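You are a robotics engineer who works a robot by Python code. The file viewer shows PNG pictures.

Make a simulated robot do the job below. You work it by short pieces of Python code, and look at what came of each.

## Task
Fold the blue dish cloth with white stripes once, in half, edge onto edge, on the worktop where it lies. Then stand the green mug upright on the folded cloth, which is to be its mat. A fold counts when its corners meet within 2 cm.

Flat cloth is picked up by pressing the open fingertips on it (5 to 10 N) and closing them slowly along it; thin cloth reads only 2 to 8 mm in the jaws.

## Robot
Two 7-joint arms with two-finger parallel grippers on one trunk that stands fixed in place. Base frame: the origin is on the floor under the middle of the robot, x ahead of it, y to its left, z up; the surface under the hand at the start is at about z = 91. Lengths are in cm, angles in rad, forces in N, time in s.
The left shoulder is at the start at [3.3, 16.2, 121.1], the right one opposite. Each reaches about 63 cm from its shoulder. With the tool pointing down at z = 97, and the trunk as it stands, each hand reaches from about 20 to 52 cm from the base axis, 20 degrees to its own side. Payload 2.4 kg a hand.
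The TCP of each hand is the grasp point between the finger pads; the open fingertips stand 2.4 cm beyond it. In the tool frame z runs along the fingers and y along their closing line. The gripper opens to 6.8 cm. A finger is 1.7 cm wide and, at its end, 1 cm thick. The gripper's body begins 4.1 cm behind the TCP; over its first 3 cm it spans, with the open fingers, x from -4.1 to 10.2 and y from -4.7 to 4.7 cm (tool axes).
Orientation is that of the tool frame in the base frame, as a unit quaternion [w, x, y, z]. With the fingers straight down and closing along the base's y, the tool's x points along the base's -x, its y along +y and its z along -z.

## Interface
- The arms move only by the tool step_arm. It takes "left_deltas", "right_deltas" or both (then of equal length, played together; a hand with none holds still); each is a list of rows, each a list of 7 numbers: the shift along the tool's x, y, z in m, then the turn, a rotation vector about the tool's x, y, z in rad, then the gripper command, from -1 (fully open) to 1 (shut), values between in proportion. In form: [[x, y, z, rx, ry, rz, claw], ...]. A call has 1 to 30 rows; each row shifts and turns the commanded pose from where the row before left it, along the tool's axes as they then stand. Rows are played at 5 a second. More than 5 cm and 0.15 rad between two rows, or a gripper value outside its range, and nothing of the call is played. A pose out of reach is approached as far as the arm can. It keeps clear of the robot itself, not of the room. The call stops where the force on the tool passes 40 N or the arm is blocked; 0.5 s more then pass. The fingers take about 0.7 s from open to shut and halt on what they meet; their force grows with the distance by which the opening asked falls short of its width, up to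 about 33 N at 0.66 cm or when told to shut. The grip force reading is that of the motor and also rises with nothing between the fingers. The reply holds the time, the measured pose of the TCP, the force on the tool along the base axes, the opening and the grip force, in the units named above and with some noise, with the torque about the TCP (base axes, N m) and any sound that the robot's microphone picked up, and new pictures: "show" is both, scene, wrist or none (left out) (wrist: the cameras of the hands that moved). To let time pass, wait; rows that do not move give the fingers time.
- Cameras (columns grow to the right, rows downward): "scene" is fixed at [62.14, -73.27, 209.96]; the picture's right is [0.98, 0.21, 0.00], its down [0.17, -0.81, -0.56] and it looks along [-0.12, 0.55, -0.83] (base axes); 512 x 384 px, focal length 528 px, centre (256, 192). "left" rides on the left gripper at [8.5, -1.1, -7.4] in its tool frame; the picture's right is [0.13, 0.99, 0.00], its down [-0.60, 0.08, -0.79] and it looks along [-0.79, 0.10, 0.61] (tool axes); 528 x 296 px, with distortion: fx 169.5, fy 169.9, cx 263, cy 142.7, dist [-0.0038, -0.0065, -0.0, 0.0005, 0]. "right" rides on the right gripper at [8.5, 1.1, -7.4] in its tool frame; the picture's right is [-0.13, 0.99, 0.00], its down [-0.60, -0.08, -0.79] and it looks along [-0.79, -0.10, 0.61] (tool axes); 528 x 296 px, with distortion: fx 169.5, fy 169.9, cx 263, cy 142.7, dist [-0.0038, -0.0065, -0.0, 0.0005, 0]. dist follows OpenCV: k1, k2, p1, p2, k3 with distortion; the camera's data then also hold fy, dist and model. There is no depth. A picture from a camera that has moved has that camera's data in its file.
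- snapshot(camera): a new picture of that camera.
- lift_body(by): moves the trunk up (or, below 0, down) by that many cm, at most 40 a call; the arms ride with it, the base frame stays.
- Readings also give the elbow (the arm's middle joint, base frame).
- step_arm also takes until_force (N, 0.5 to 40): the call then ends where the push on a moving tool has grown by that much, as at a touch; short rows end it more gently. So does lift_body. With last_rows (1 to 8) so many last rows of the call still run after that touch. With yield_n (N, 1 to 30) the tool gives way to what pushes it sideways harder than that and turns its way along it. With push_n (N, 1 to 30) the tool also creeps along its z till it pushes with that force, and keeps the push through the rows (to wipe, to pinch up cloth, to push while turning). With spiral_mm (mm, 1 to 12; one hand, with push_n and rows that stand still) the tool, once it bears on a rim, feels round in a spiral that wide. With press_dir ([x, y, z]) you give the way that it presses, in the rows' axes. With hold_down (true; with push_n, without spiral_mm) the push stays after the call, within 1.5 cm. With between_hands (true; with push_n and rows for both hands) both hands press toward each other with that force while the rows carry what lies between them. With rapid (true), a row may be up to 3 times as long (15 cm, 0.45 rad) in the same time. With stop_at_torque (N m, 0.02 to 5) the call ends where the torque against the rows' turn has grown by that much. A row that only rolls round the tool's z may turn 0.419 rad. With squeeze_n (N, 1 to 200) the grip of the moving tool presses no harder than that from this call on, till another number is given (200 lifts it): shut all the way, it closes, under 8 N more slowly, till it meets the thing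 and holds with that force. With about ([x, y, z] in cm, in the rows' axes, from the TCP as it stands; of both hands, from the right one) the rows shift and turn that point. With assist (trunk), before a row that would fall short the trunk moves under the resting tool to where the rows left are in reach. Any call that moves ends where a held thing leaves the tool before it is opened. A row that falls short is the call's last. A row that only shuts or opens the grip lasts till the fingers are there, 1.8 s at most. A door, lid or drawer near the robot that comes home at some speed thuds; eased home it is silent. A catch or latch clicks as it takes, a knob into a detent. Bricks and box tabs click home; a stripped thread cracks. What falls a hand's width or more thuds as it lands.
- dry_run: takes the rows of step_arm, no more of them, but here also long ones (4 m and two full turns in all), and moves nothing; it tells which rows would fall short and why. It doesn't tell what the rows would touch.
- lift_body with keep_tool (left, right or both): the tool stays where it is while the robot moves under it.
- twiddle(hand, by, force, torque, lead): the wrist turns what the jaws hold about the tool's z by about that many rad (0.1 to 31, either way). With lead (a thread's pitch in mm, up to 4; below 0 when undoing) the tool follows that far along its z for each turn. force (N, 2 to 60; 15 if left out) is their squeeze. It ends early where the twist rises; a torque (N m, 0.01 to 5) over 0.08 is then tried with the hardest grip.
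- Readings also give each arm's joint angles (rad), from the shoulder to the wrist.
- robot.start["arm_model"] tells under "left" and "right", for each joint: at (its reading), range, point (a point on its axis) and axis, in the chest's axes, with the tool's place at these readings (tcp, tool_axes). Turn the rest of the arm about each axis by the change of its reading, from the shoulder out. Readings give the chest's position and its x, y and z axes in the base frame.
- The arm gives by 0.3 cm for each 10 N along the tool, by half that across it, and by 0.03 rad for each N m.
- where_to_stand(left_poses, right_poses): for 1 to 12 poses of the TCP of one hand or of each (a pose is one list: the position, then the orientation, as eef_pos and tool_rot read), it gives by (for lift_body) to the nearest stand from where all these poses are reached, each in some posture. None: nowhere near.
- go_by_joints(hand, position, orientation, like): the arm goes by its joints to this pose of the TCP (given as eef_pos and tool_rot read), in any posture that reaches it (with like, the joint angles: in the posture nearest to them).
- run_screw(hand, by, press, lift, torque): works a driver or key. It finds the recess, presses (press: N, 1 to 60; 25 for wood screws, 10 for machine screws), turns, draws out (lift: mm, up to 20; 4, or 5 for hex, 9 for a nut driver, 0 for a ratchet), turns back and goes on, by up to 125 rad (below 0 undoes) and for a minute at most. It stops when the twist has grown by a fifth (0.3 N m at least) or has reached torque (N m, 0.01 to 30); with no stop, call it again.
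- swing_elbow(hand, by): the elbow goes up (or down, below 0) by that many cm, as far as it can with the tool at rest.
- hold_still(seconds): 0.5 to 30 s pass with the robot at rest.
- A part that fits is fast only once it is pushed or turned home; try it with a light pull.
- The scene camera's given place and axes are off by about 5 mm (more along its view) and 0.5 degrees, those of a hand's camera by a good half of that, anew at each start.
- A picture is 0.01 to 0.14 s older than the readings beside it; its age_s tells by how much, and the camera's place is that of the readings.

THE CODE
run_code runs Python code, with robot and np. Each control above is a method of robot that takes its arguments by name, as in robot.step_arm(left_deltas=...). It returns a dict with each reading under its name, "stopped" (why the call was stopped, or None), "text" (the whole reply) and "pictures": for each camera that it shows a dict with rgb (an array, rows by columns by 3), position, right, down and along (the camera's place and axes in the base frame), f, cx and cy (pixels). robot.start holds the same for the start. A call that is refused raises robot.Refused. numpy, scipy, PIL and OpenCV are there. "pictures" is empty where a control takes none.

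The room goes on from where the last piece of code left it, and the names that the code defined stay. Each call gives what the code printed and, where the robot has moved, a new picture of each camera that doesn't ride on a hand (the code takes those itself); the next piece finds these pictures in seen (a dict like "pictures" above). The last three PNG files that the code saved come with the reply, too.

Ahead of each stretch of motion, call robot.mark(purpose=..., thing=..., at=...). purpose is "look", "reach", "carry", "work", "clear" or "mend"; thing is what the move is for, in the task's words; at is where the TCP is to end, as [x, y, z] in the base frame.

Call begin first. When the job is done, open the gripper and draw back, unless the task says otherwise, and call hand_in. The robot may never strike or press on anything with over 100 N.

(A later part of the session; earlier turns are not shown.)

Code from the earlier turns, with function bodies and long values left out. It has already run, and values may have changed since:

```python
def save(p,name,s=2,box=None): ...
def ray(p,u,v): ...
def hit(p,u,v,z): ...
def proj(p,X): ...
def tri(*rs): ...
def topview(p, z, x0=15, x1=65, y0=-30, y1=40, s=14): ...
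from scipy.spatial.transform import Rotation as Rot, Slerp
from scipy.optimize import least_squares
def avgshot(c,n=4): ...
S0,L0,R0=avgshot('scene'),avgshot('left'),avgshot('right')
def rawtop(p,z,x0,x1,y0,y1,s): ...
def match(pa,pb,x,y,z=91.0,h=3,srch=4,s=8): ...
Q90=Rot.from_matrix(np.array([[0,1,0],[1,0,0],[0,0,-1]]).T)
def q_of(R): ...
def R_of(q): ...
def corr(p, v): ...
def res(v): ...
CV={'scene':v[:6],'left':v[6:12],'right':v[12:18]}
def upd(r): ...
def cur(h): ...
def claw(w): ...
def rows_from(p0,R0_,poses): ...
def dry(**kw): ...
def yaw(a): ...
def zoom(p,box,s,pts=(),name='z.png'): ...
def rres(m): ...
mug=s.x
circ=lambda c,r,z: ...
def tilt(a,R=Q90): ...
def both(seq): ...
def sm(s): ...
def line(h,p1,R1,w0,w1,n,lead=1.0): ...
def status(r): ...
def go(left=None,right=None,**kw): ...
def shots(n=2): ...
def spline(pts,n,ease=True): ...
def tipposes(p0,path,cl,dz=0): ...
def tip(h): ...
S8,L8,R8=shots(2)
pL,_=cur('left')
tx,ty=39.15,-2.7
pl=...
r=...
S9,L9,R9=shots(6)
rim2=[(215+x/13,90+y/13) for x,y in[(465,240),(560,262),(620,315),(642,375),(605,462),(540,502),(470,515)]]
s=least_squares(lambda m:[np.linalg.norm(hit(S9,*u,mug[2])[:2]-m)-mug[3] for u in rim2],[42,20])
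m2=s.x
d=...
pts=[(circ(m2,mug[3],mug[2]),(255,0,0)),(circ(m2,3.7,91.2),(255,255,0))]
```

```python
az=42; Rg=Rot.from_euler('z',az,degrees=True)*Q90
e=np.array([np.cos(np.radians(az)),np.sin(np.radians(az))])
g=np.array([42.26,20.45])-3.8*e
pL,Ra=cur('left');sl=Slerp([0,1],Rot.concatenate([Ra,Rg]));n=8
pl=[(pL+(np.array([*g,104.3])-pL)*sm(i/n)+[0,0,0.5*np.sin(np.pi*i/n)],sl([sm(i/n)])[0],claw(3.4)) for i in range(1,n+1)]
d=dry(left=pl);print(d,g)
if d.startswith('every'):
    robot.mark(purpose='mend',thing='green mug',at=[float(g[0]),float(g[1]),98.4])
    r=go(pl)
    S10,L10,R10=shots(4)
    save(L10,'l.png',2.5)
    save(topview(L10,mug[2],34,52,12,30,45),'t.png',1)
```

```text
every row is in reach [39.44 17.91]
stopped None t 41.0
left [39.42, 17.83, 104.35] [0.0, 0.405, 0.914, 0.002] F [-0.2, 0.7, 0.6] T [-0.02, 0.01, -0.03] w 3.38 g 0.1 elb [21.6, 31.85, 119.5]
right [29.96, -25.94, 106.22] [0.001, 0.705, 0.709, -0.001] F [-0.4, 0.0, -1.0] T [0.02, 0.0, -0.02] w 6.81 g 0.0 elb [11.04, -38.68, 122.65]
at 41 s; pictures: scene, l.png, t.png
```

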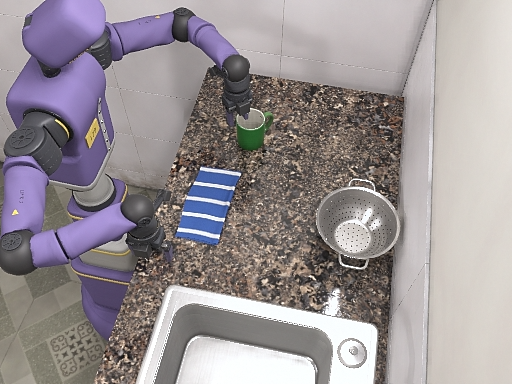

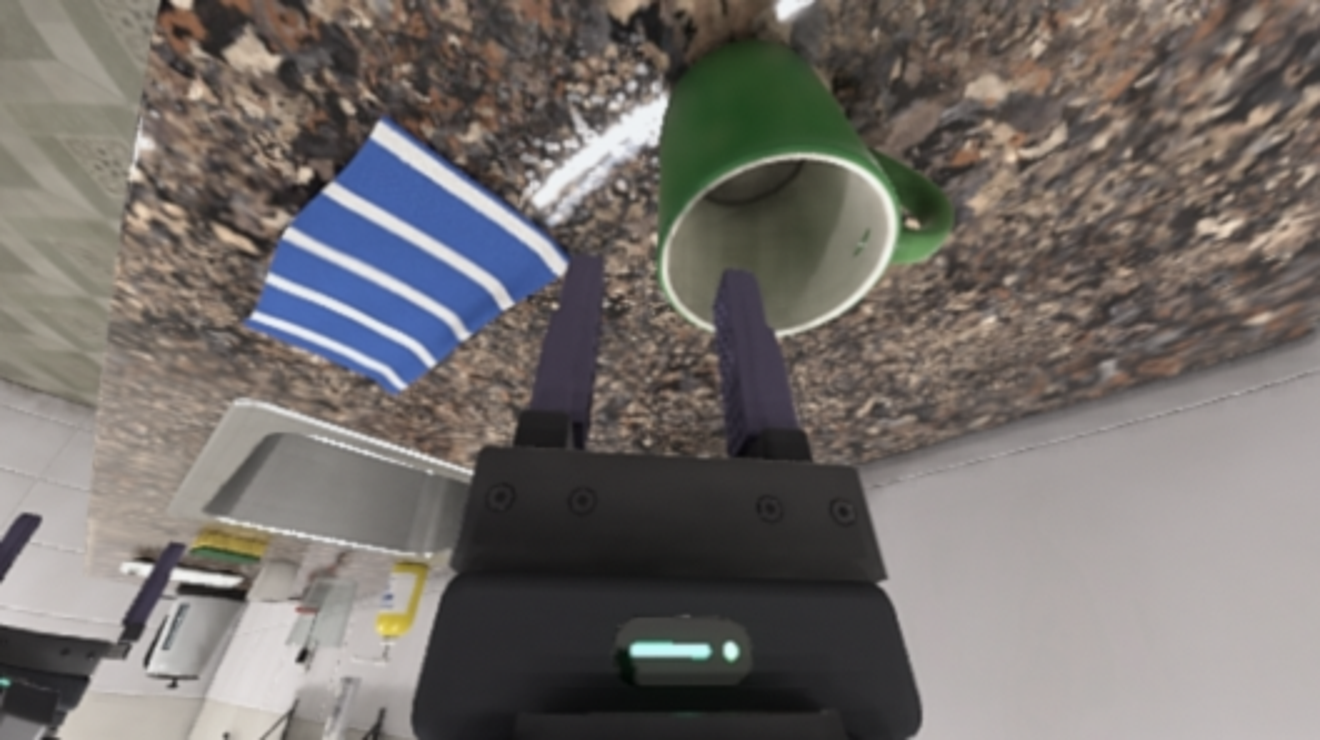

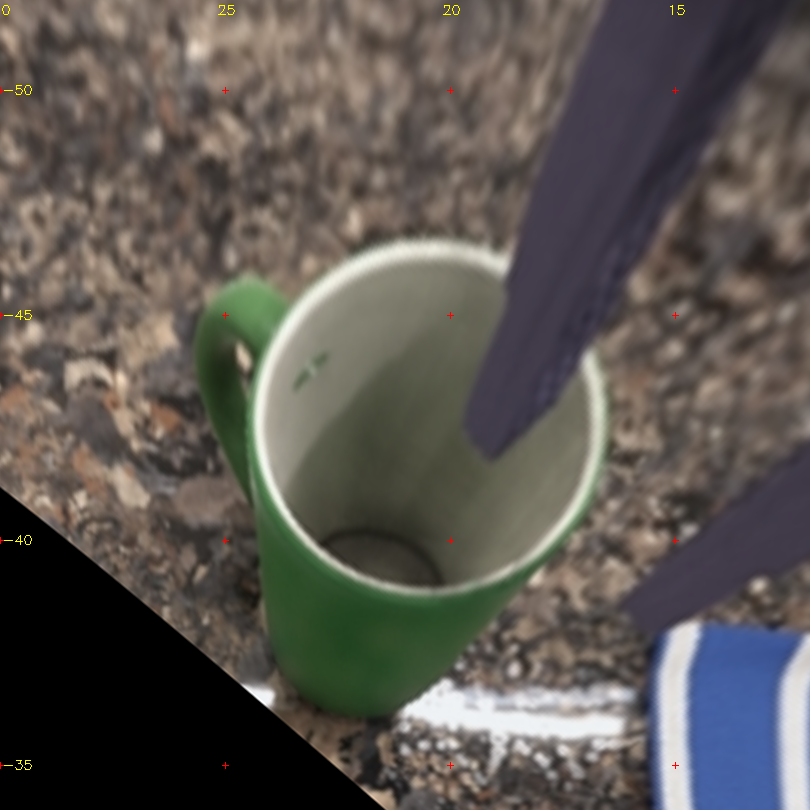

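```python
robot.mark(purpose='mend',thing='green mug',at=[39.52,17.97,98.4])
pL,_=cur('left')
pl=[(pL+(np.array([39.52,17.97,98.4])-pL)*sm(i/7),Rg,claw(3.4)) for i in range(1,8)]
r=go(pl,until_force=6)
if r['stopped'] is None:
    r=upd(robot.step_arm(left_deltas=[[0,0,0,0,0,0,claw(1.2)],[0,0,0,0,0,0,1]]));status(r)
    La=corr(robot.snapshot(camera='left')['pictures']['left'],CV['left'])
    r=upd(robot.step_arm(left_deltas=[[0,0,-0.002,0,0,0,1]]*5,show='wrist'));status(r)
    Lb=corr(r['pictures']['left'],CV['left'])
    Lb2=corr(robot.snapshot(camera='left')['pictures']['left'],CV['left'])
    save(np.hstack([zoom(p,(220,0,420,200),2.6,name=None) for p in(La,Lb,Lb2)]),'l.png',1)
```

```text
stopped None t 44.0
left [39.56, 17.78, 98.38] [0.002, 0.407, 0.913, -0.002] F [0.0, 0.1, -0.9] T [-0.07, 0.04, 0.0] w 3.38 g 0.1 elb [21.4, 31.58, 117.31]
right [29.96, -25.94, 106.22] [0.001, 0.705, 0.709, -0.001] F [0.2, -0.2, 0.3] T [0.03, -0.01, 0.01] w 6.81 g 0.0 elb [11.36, -38.91, 122.77]
stopped None t 45.0
left [39.57, 18.01, 98.59] [0.002, 0.408, 0.913, 0.004] F [-1.1, 0.1, 3.2] T [0.19, -0.19, -0.05] w 0.55 g 33.1 elb [21.19, 31.57, 117.37]
right [29.94, -25.97, 106.21] [0.002, 0.705, 0.709, -0.001] F [-0.7, -0.2, -0.2] T [-0.02, -0.01, -0.02] w 6.81 g 0.1 elb [11.36, -38.91, 122.77]
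stopped None t 46.4
left [39.53, 17.8, 99.43] [-0.001, 0.406, 0.914, -0.002] F [-1.0, 0.0, -3.3] T [-0.1, 0.1, 0.0] w 0.54 g 33.2 elb [21.42, 31.69, 117.85]
right [29.96, -25.93, 106.22] [0.001, 0.705, 0.709, -0.001] F [0.3, 0.4, -0.5] T [-0.03, -0.02, -0.02] w 6.81 g 0.1 elb [11.72, -39.05, 122.76]
at 46 s; pictures: scene, l.png
```

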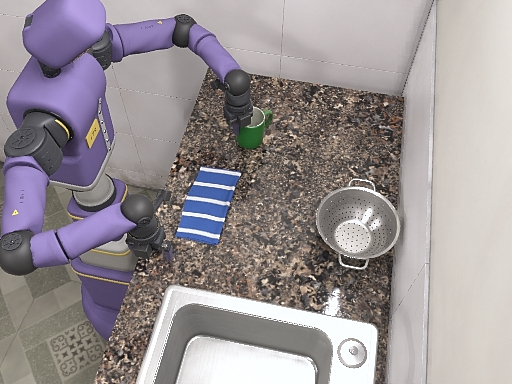

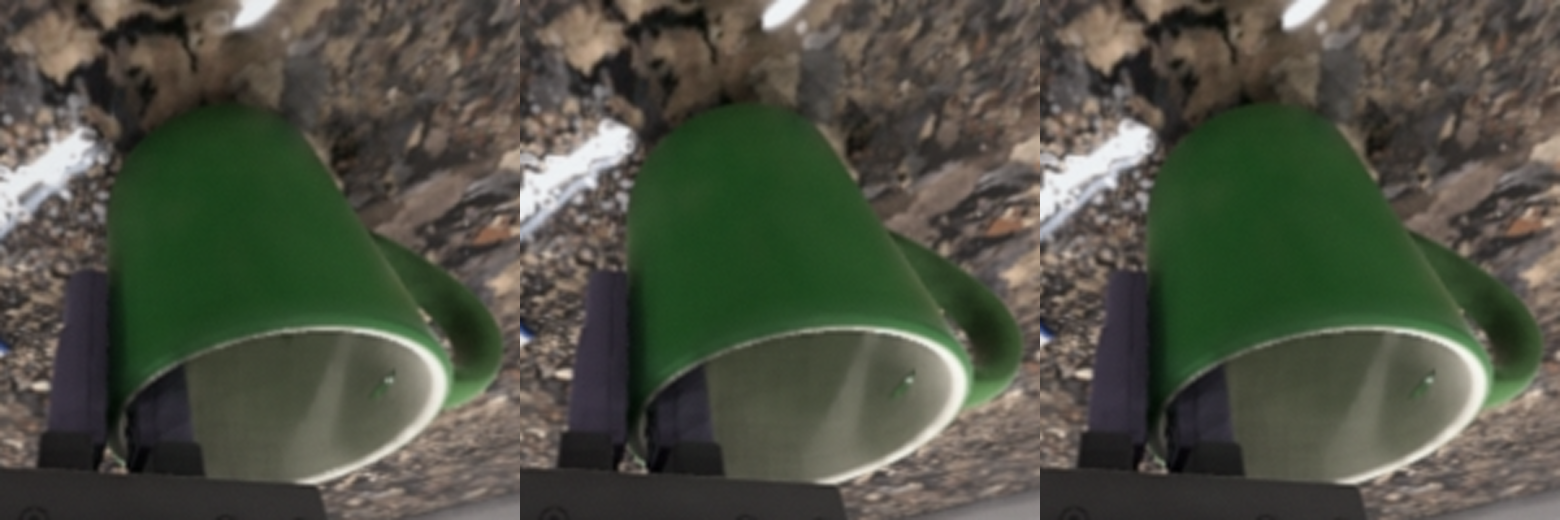

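```python
def gmask(p):
    im=p['rgb'][20:185,255:420].astype(int); return (im[...,1]>im[...,0]+14)&(im[...,1]>im[...,2]+14)
def iou(a,b): a,b=gmask(a),gmask(b); return (a&b).sum()/(a|b).sum()
print('iou',iou(La,Lb2))
tgt=np.array([35.35,-2.7])-3.8*e
pL,_=cur('left')
mid=np.array([38.2,13.0,100.7])
robot.mark(purpose='carry',thing='green mug',at=[float(tgt[0]),float(tgt[1]),98.8])
pl=[(p,Rg,1) for p in spline([pL,[39.25,16.6,100.3],mid],9)]
pl2=[(p,Rg,1) for p in spline([mid,[35.3,3.8,100.8],[33.2,-3.0,100.5],[*tgt,99.8]],24)]
d=dry(left=pl+pl2[::3]+[([*tgt,98.6],Rg,1)]);print(d)
if d.startswith('every'):
    r=go(pl,show='wrist');Lc1=r['pictures']['left'];k=iou(Lb2,Lc1);print('iou',k)
    ims=[Lb2,Lc1]
    if r['stopped'] is None and k>0.95:
        r=go(pl2,show='wrist');Lc2=r['pictures']['left'];print('iou',iou(Lb2,Lc2));ims.append(Lc2)
    save(np.hstack([zoom(p,(220,0,420,200),2.6,name=None) for p in ims]),'l.png',1)
    S11,L11,R11=shots(1)
    save(L11,'l2.png',2.5);save(S11,'s.png',6,(140,110,300,270))
```

```text
iou 0.9757699763084213
every row is in reach
stopped None t 48.6
left [37.99, 13.01, 100.8] [-0.002, 0.408, 0.913, 0.003] F [-0.2, -0.2, -2.9] T [-0.06, 0.09, 0.01] w 0.54 g 32.4 elb [22.66, 30.12, 117.96]
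right [29.96, -25.96, 106.21] [0.001, 0.705, 0.709, -0.001] F [0.2, 1.0, -0.2] T [0.04, 0.01, -0.02] w 6.81 g 0.0 elb [11.72, -39.05, 122.76]
iou 0.965757089352595
stopped None t 53.8
left [32.66, -5.12, 99.81] [0.003, 0.406, 0.914, 0.0] F [0.5, 0.1, -3.5] T [-0.09, 0.08, 0.0] w 0.54 g 33.3 elb [26.91, 16.75, 116.14]
right [29.93, -26.02, 106.21] [0.001, 0.705, 0.709, -0.001] F [-0.3, 0.2, 0.2] T [-0.03, -0.01, 0.01] w 6.81 g 0.1 elb [11.57, -38.65, 122.5]
iou 0.8529253313220558
at 54 s; pictures: scene, l.png, l2.png, s.png
```

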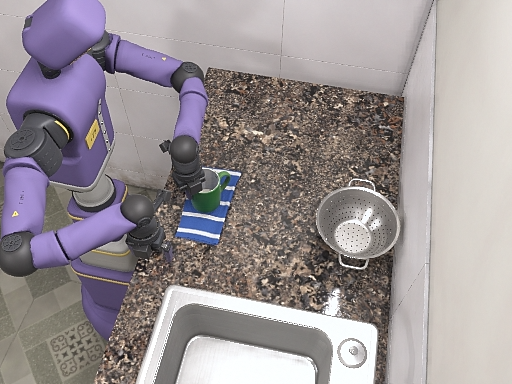

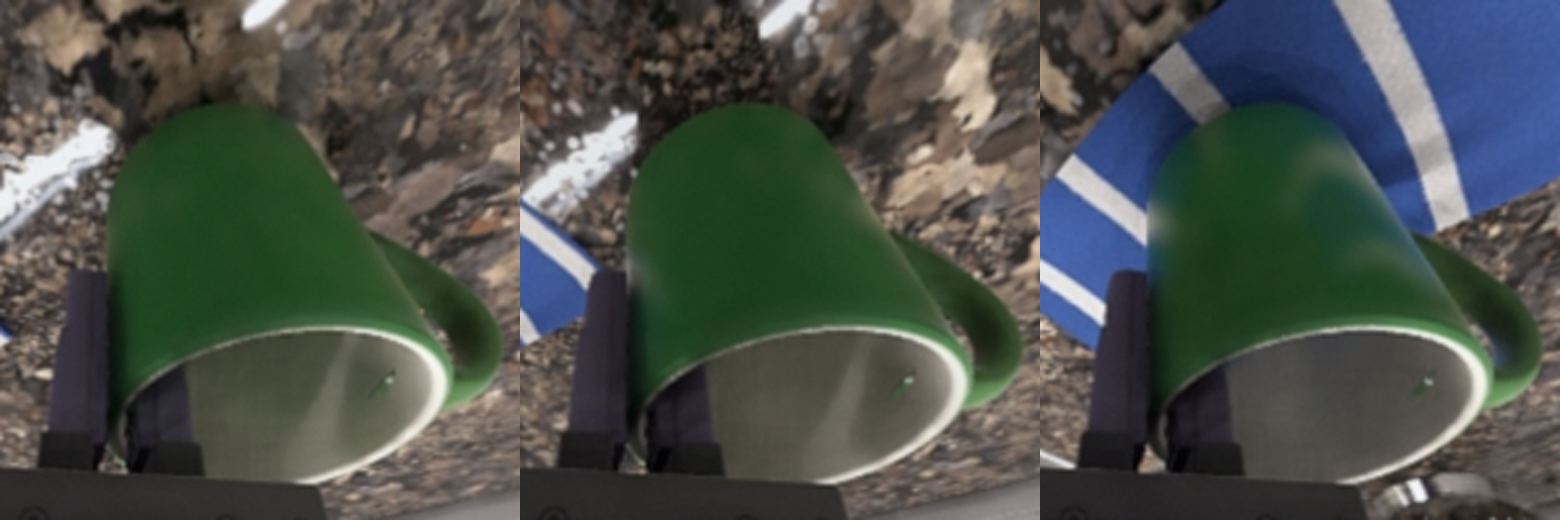

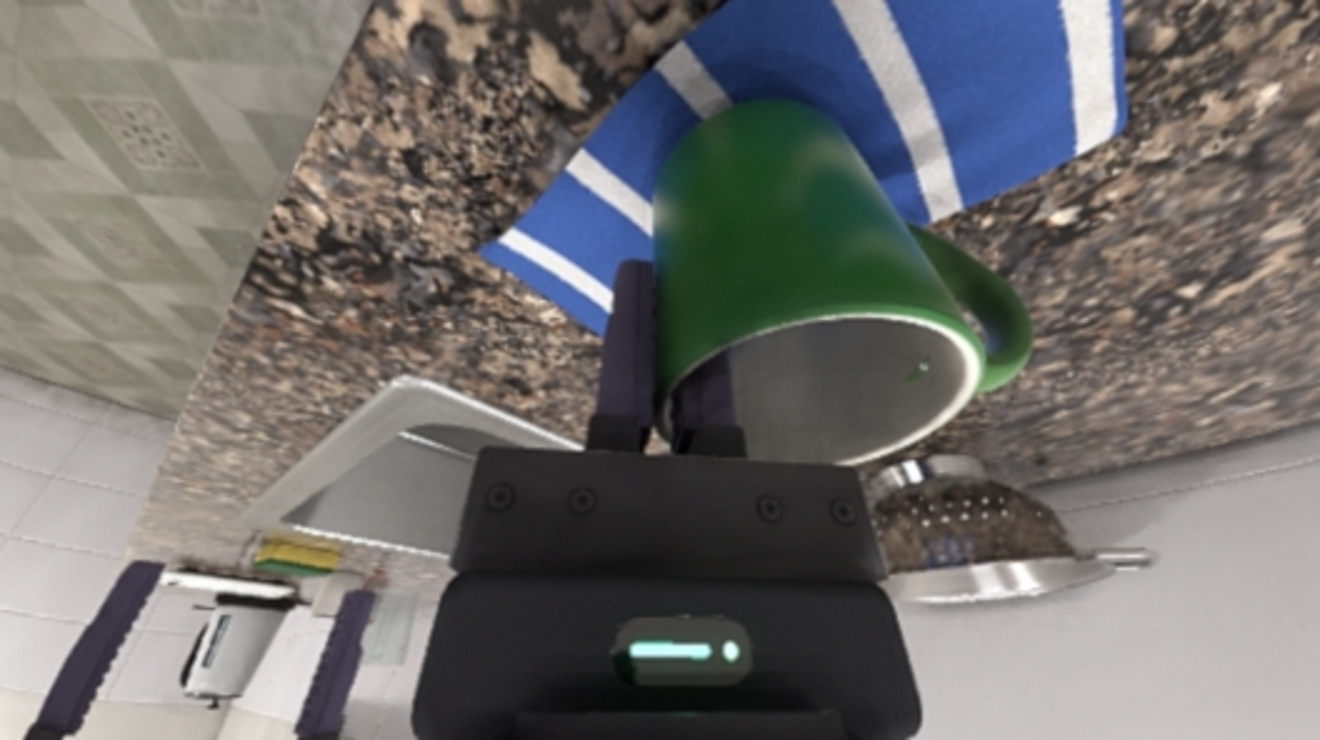

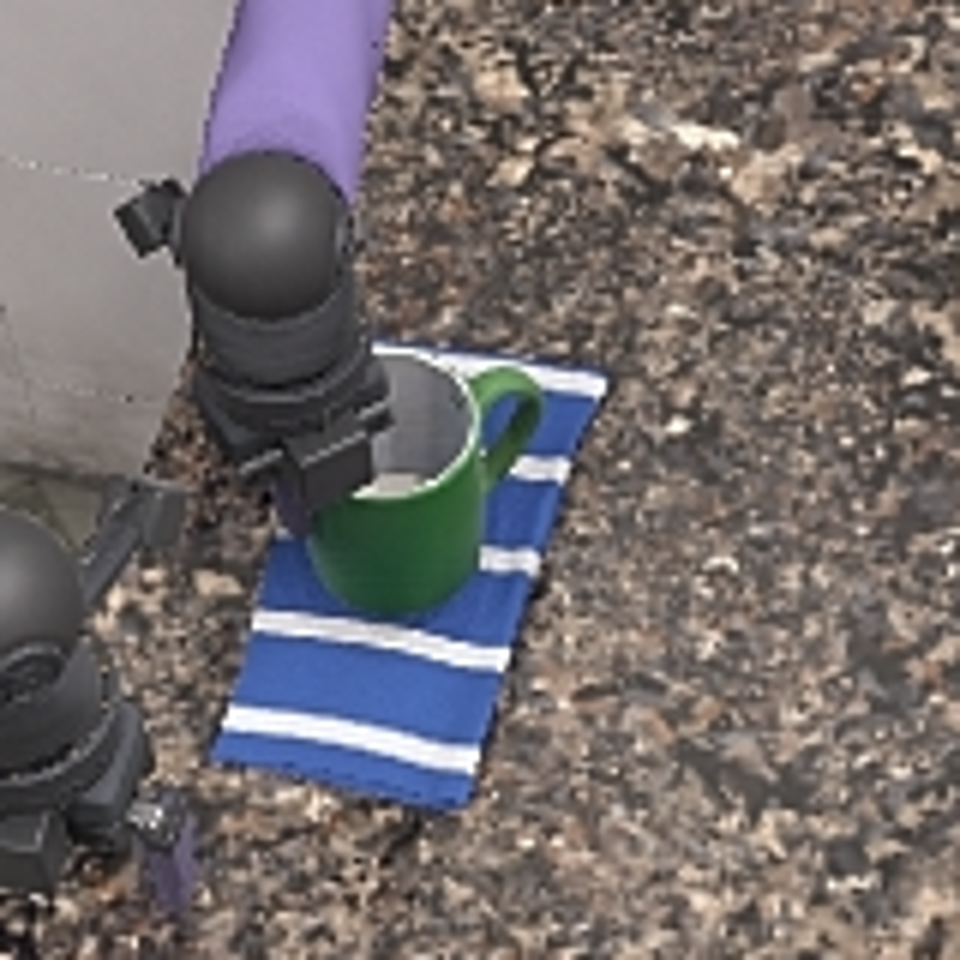

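```python
robot.mark(purpose='carry',thing='green mug',at=[32.65,-5.15,98.75])
r=upd(robot.step_arm(left_deltas=[[0,0,0.002,0,0,0,1]]*3+[[0,0,0.001,0,0,0,1]]*8,until_force=2.5));status(r)
```

```text
stopped stopped in row 9 (left hand): the force on the tool changed by as much as was asked; the commanded pose now lies on the row's line, as far along as the tool got t 56.1
left [32.6, -5.12, 98.78] [0.004, 0.407, 0.913, 0.001] F [0.2, 1.5, -1.4] T [-0.02, 0.07, 0.01] w 0.54 g 32.7 elb [26.6, 16.74, 115.61]
right [29.92, -26.02, 106.21] [0.001, 0.705, 0.709, -0.001] F [-0.5, -0.2, 0.0] T [0.0, -0.01, 0.01] w 6.81 g 0.0 elb [11.57, -38.65, 122.5]
at 56 s; pictures: scene
```

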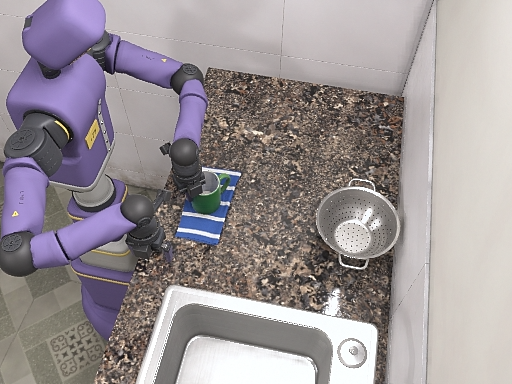

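```python
robot.mark(purpose='clear',thing='green mug',at=[31,13,110])
r=upd(robot.step_arm(left_deltas=[[0,0,0.0007,0,0,0,1],[0,0,0,0,0,0,claw(1.2)],[0,0,0,0,0,0,claw(3.2)]]));status(r)
if r['stopped'] is None and r['left_gripper_width']>2.5:
    pL,Ra=cur('left')
    up=[(pL+[0,0,z],Ra,claw(3.2)) for z in(0.4,1.3,2.7,4.3,5.9,7.4)]
    away=[(pL+d,Ra,-1) for d in np.array([[0,0.8,8.8],[-0.2,2.6,9.9],[-0.5,5.3,10.6],[-0.8,8.5,11],[-1.1,11.7,11.2],[-1.3,14.5,11.2],[-1.5,16.7,11.2],[-1.6,17.8,11.2],[-1.6,18.1,11.2]])]
    d=dry(left=up+away);print(d)
    if d.startswith('every'): r=go(up+away)
S12,L12,R12=shots(5)
save(L12,'l.png',2.5);save(S12,'s.png',6,(140,110,300,270))
```

```text
stopped None t 57.8
left [32.6, -5.03, 98.51] [0.002, 0.408, 0.913, 0.0] F [0.1, 0.0, 0.3] T [0.01, 0.0, 0.01] w 3.27 g 0.1 elb [26.6, 16.67, 115.71]
right [29.92, -26.02, 106.21] [0.0, 0.705, 0.709, -0.001] F [0.2, -0.5, -0.3] T [-0.01, -0.02, 0.03] w 6.81 g 0.1 elb [11.57, -38.65, 122.5]
every row is in reach
stopped None t 61.3
left [30.97, 13.04, 109.73] [0.005, 0.407, 0.913, -0.002] F [0.4, -1.0, 0.0] T [-0.02, 0.0, 0.0] w 6.75 g 0.0 elb [20.9, 32.79, 121.02]
right [29.92, -25.98, 106.22] [0.001, 0.705, 0.709, -0.001] F [0.4, 0.2, -0.1] T [-0.01, -0.02, -0.02] w 6.81 g 0.1 elb [11.69, -38.69, 122.84]
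at 61 s; pictures: scene, l.png, s.png
```

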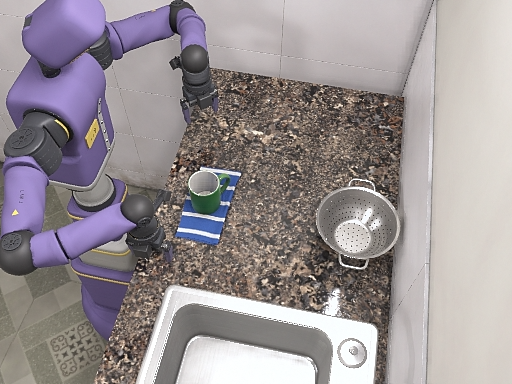

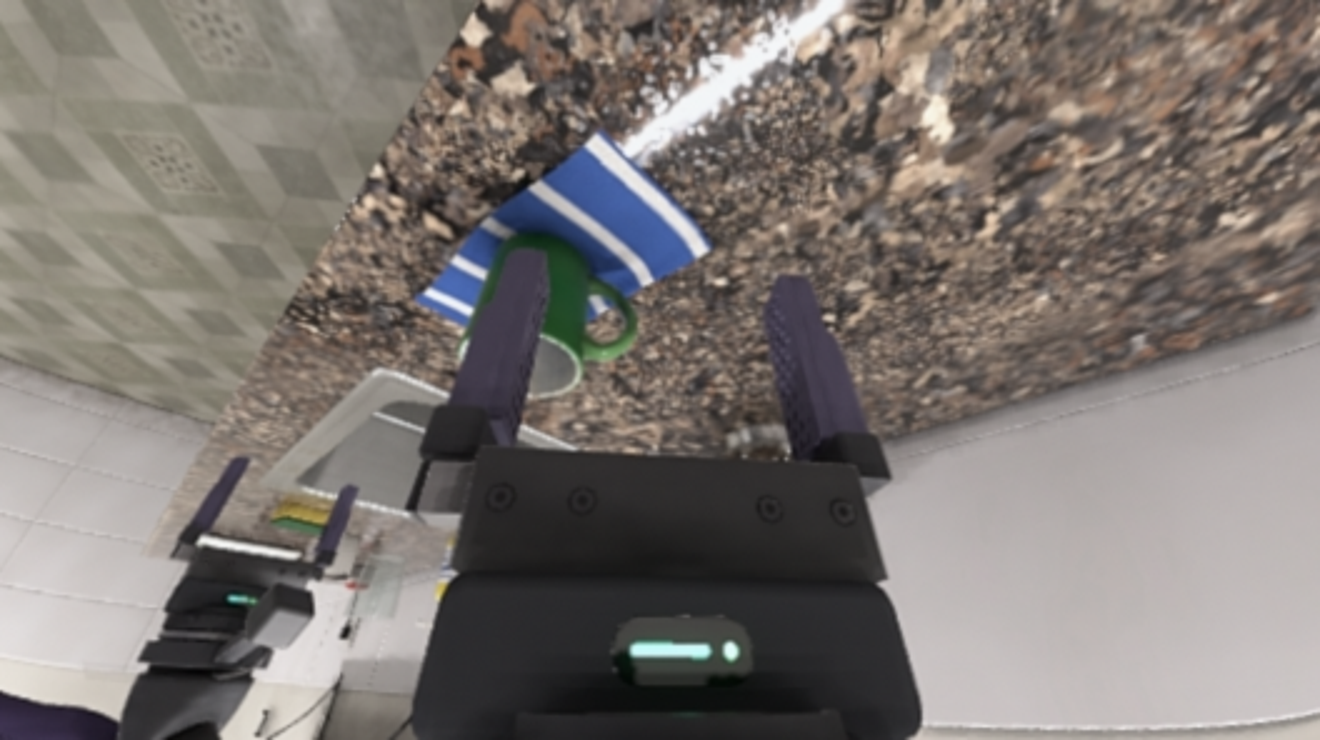

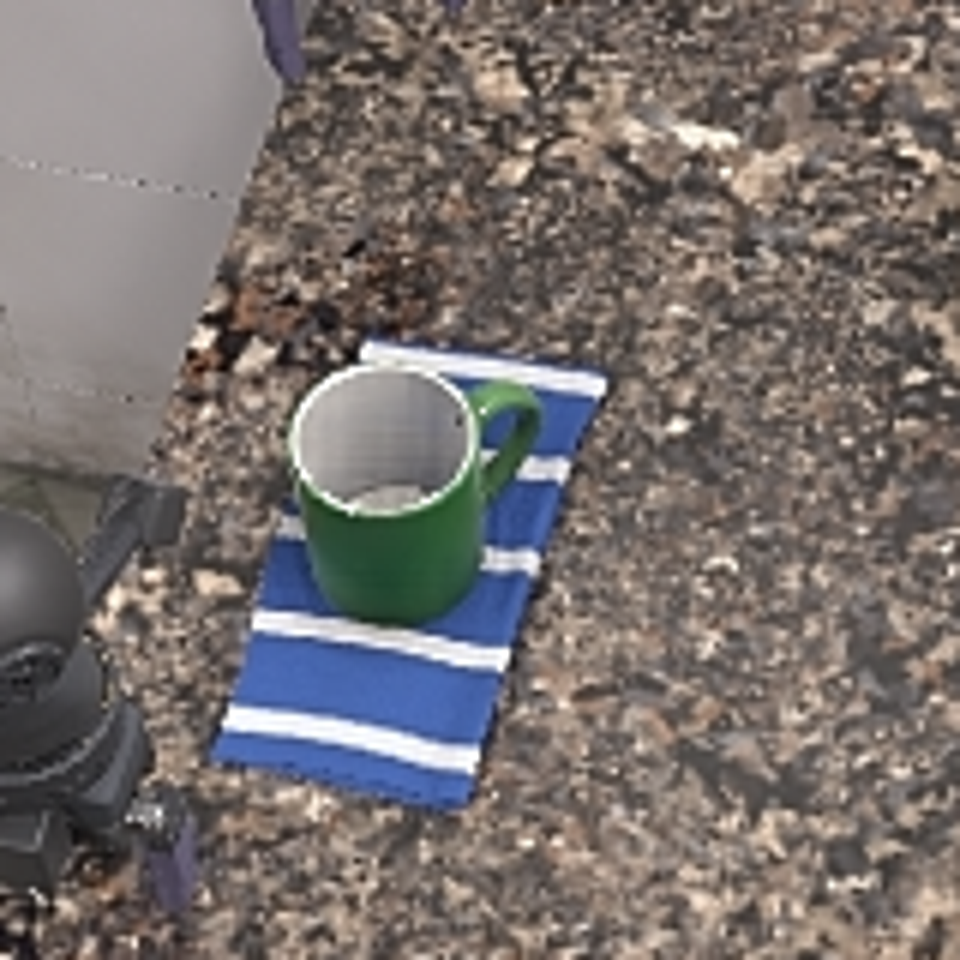

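```python
rim3=[(140+x/6,110+y/6) for x,y in[(294,441),(476,436),(385,366),(385,513)]]
s=least_squares(lambda m:[np.linalg.norm(hit(S12,*u,mug[2]+0.2)[:2]-m)-mug[3] for u in rim3],[35,-2]);m3=s.x;print('mug',m3,s.fun)
print('cloth',[hit(S12,140+u/6,110+v/6,91.45)[:2] for u,v in[(365,340),(609,373),(213,762),(467,810)]])
print('colander diff',np.abs(S12['rgb'][175:275,310:405].astype(float)-S0['rgb'][175:275,310:405]).mean())
zoom(S12,(165,155,255,255),10,[(circ(m3,mug[3],mug[2]+.2),(255,0,0)),(circ(m3,3.6,91.45),(255,255,0))],'s.png')
zoom(L12,(155,40,300,170),7,name='l.png')
```

```text
mug [35.44 -2.59] [-0.04 -0.04 -0.11 -0.11]
cloth [array([30.78,  8.62]), array([42.2 ,  9.13]), array([ 30.23, -14.06]), array([ 41.28, -14.06])]
colander diff 2.8043859649122806
at 61 s; pictures: s.png, l.png
```

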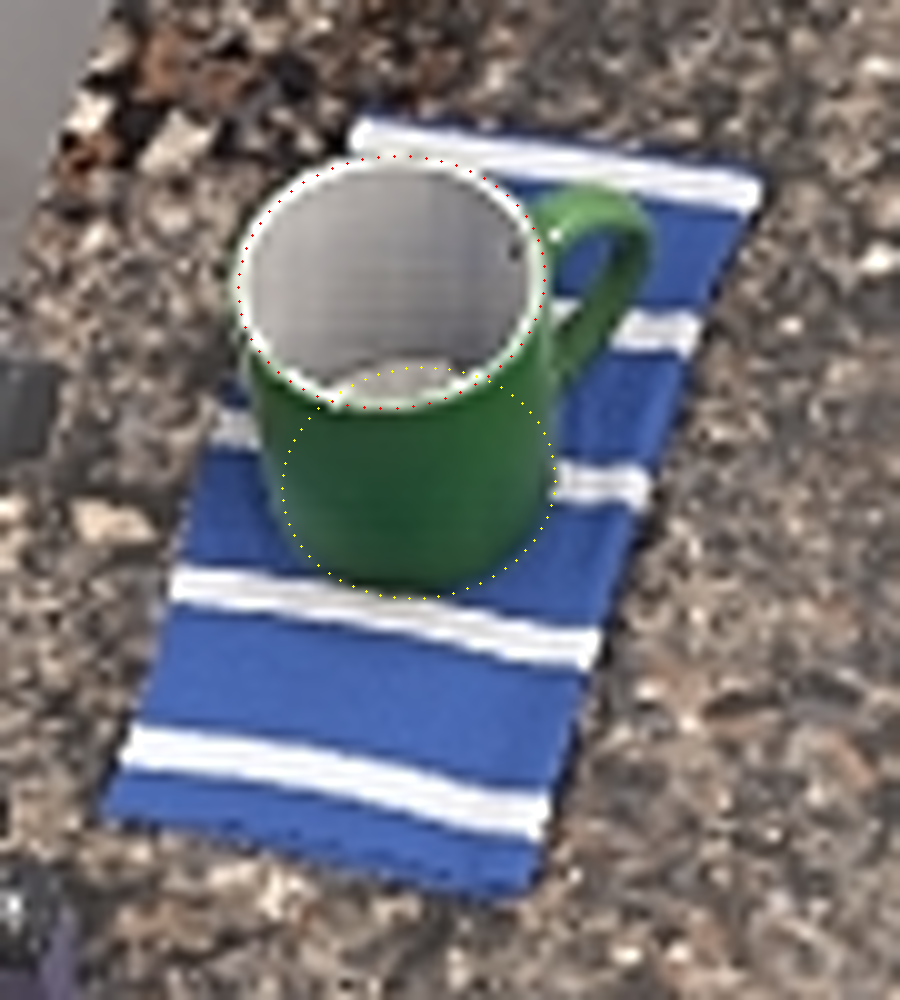

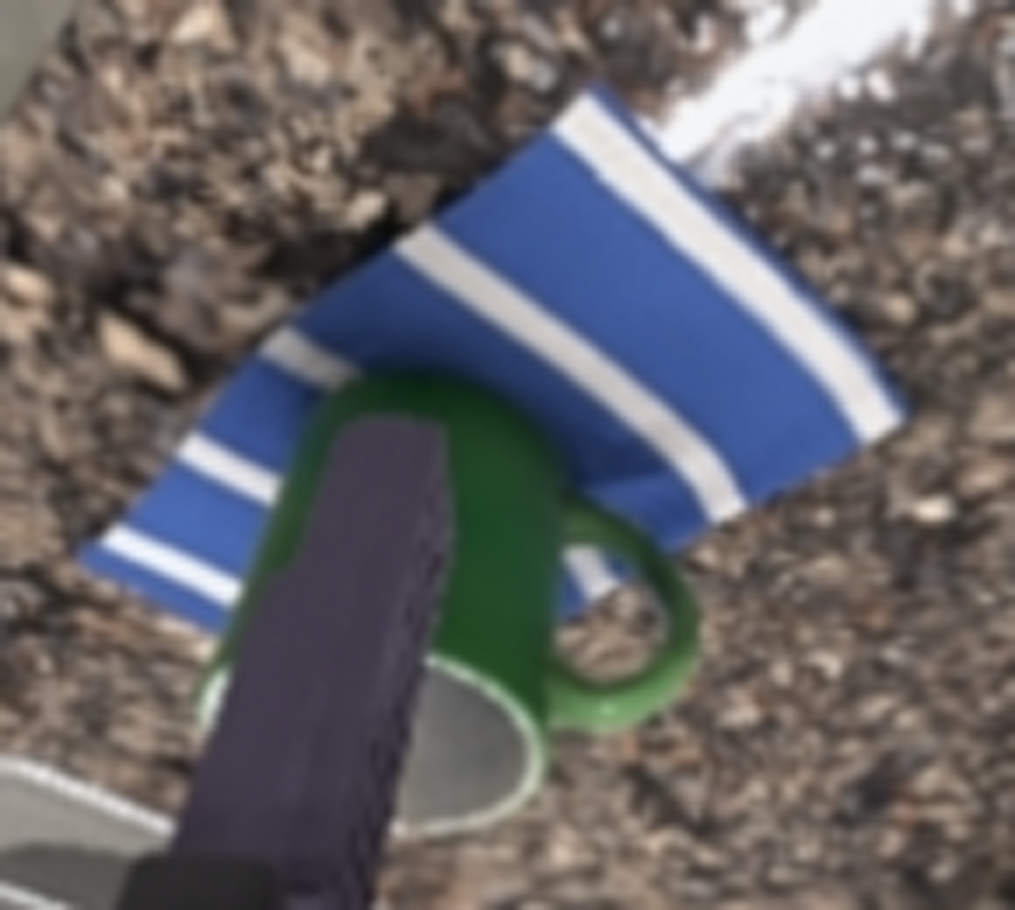

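Request:
hand_in()

```text
Handed in.
```

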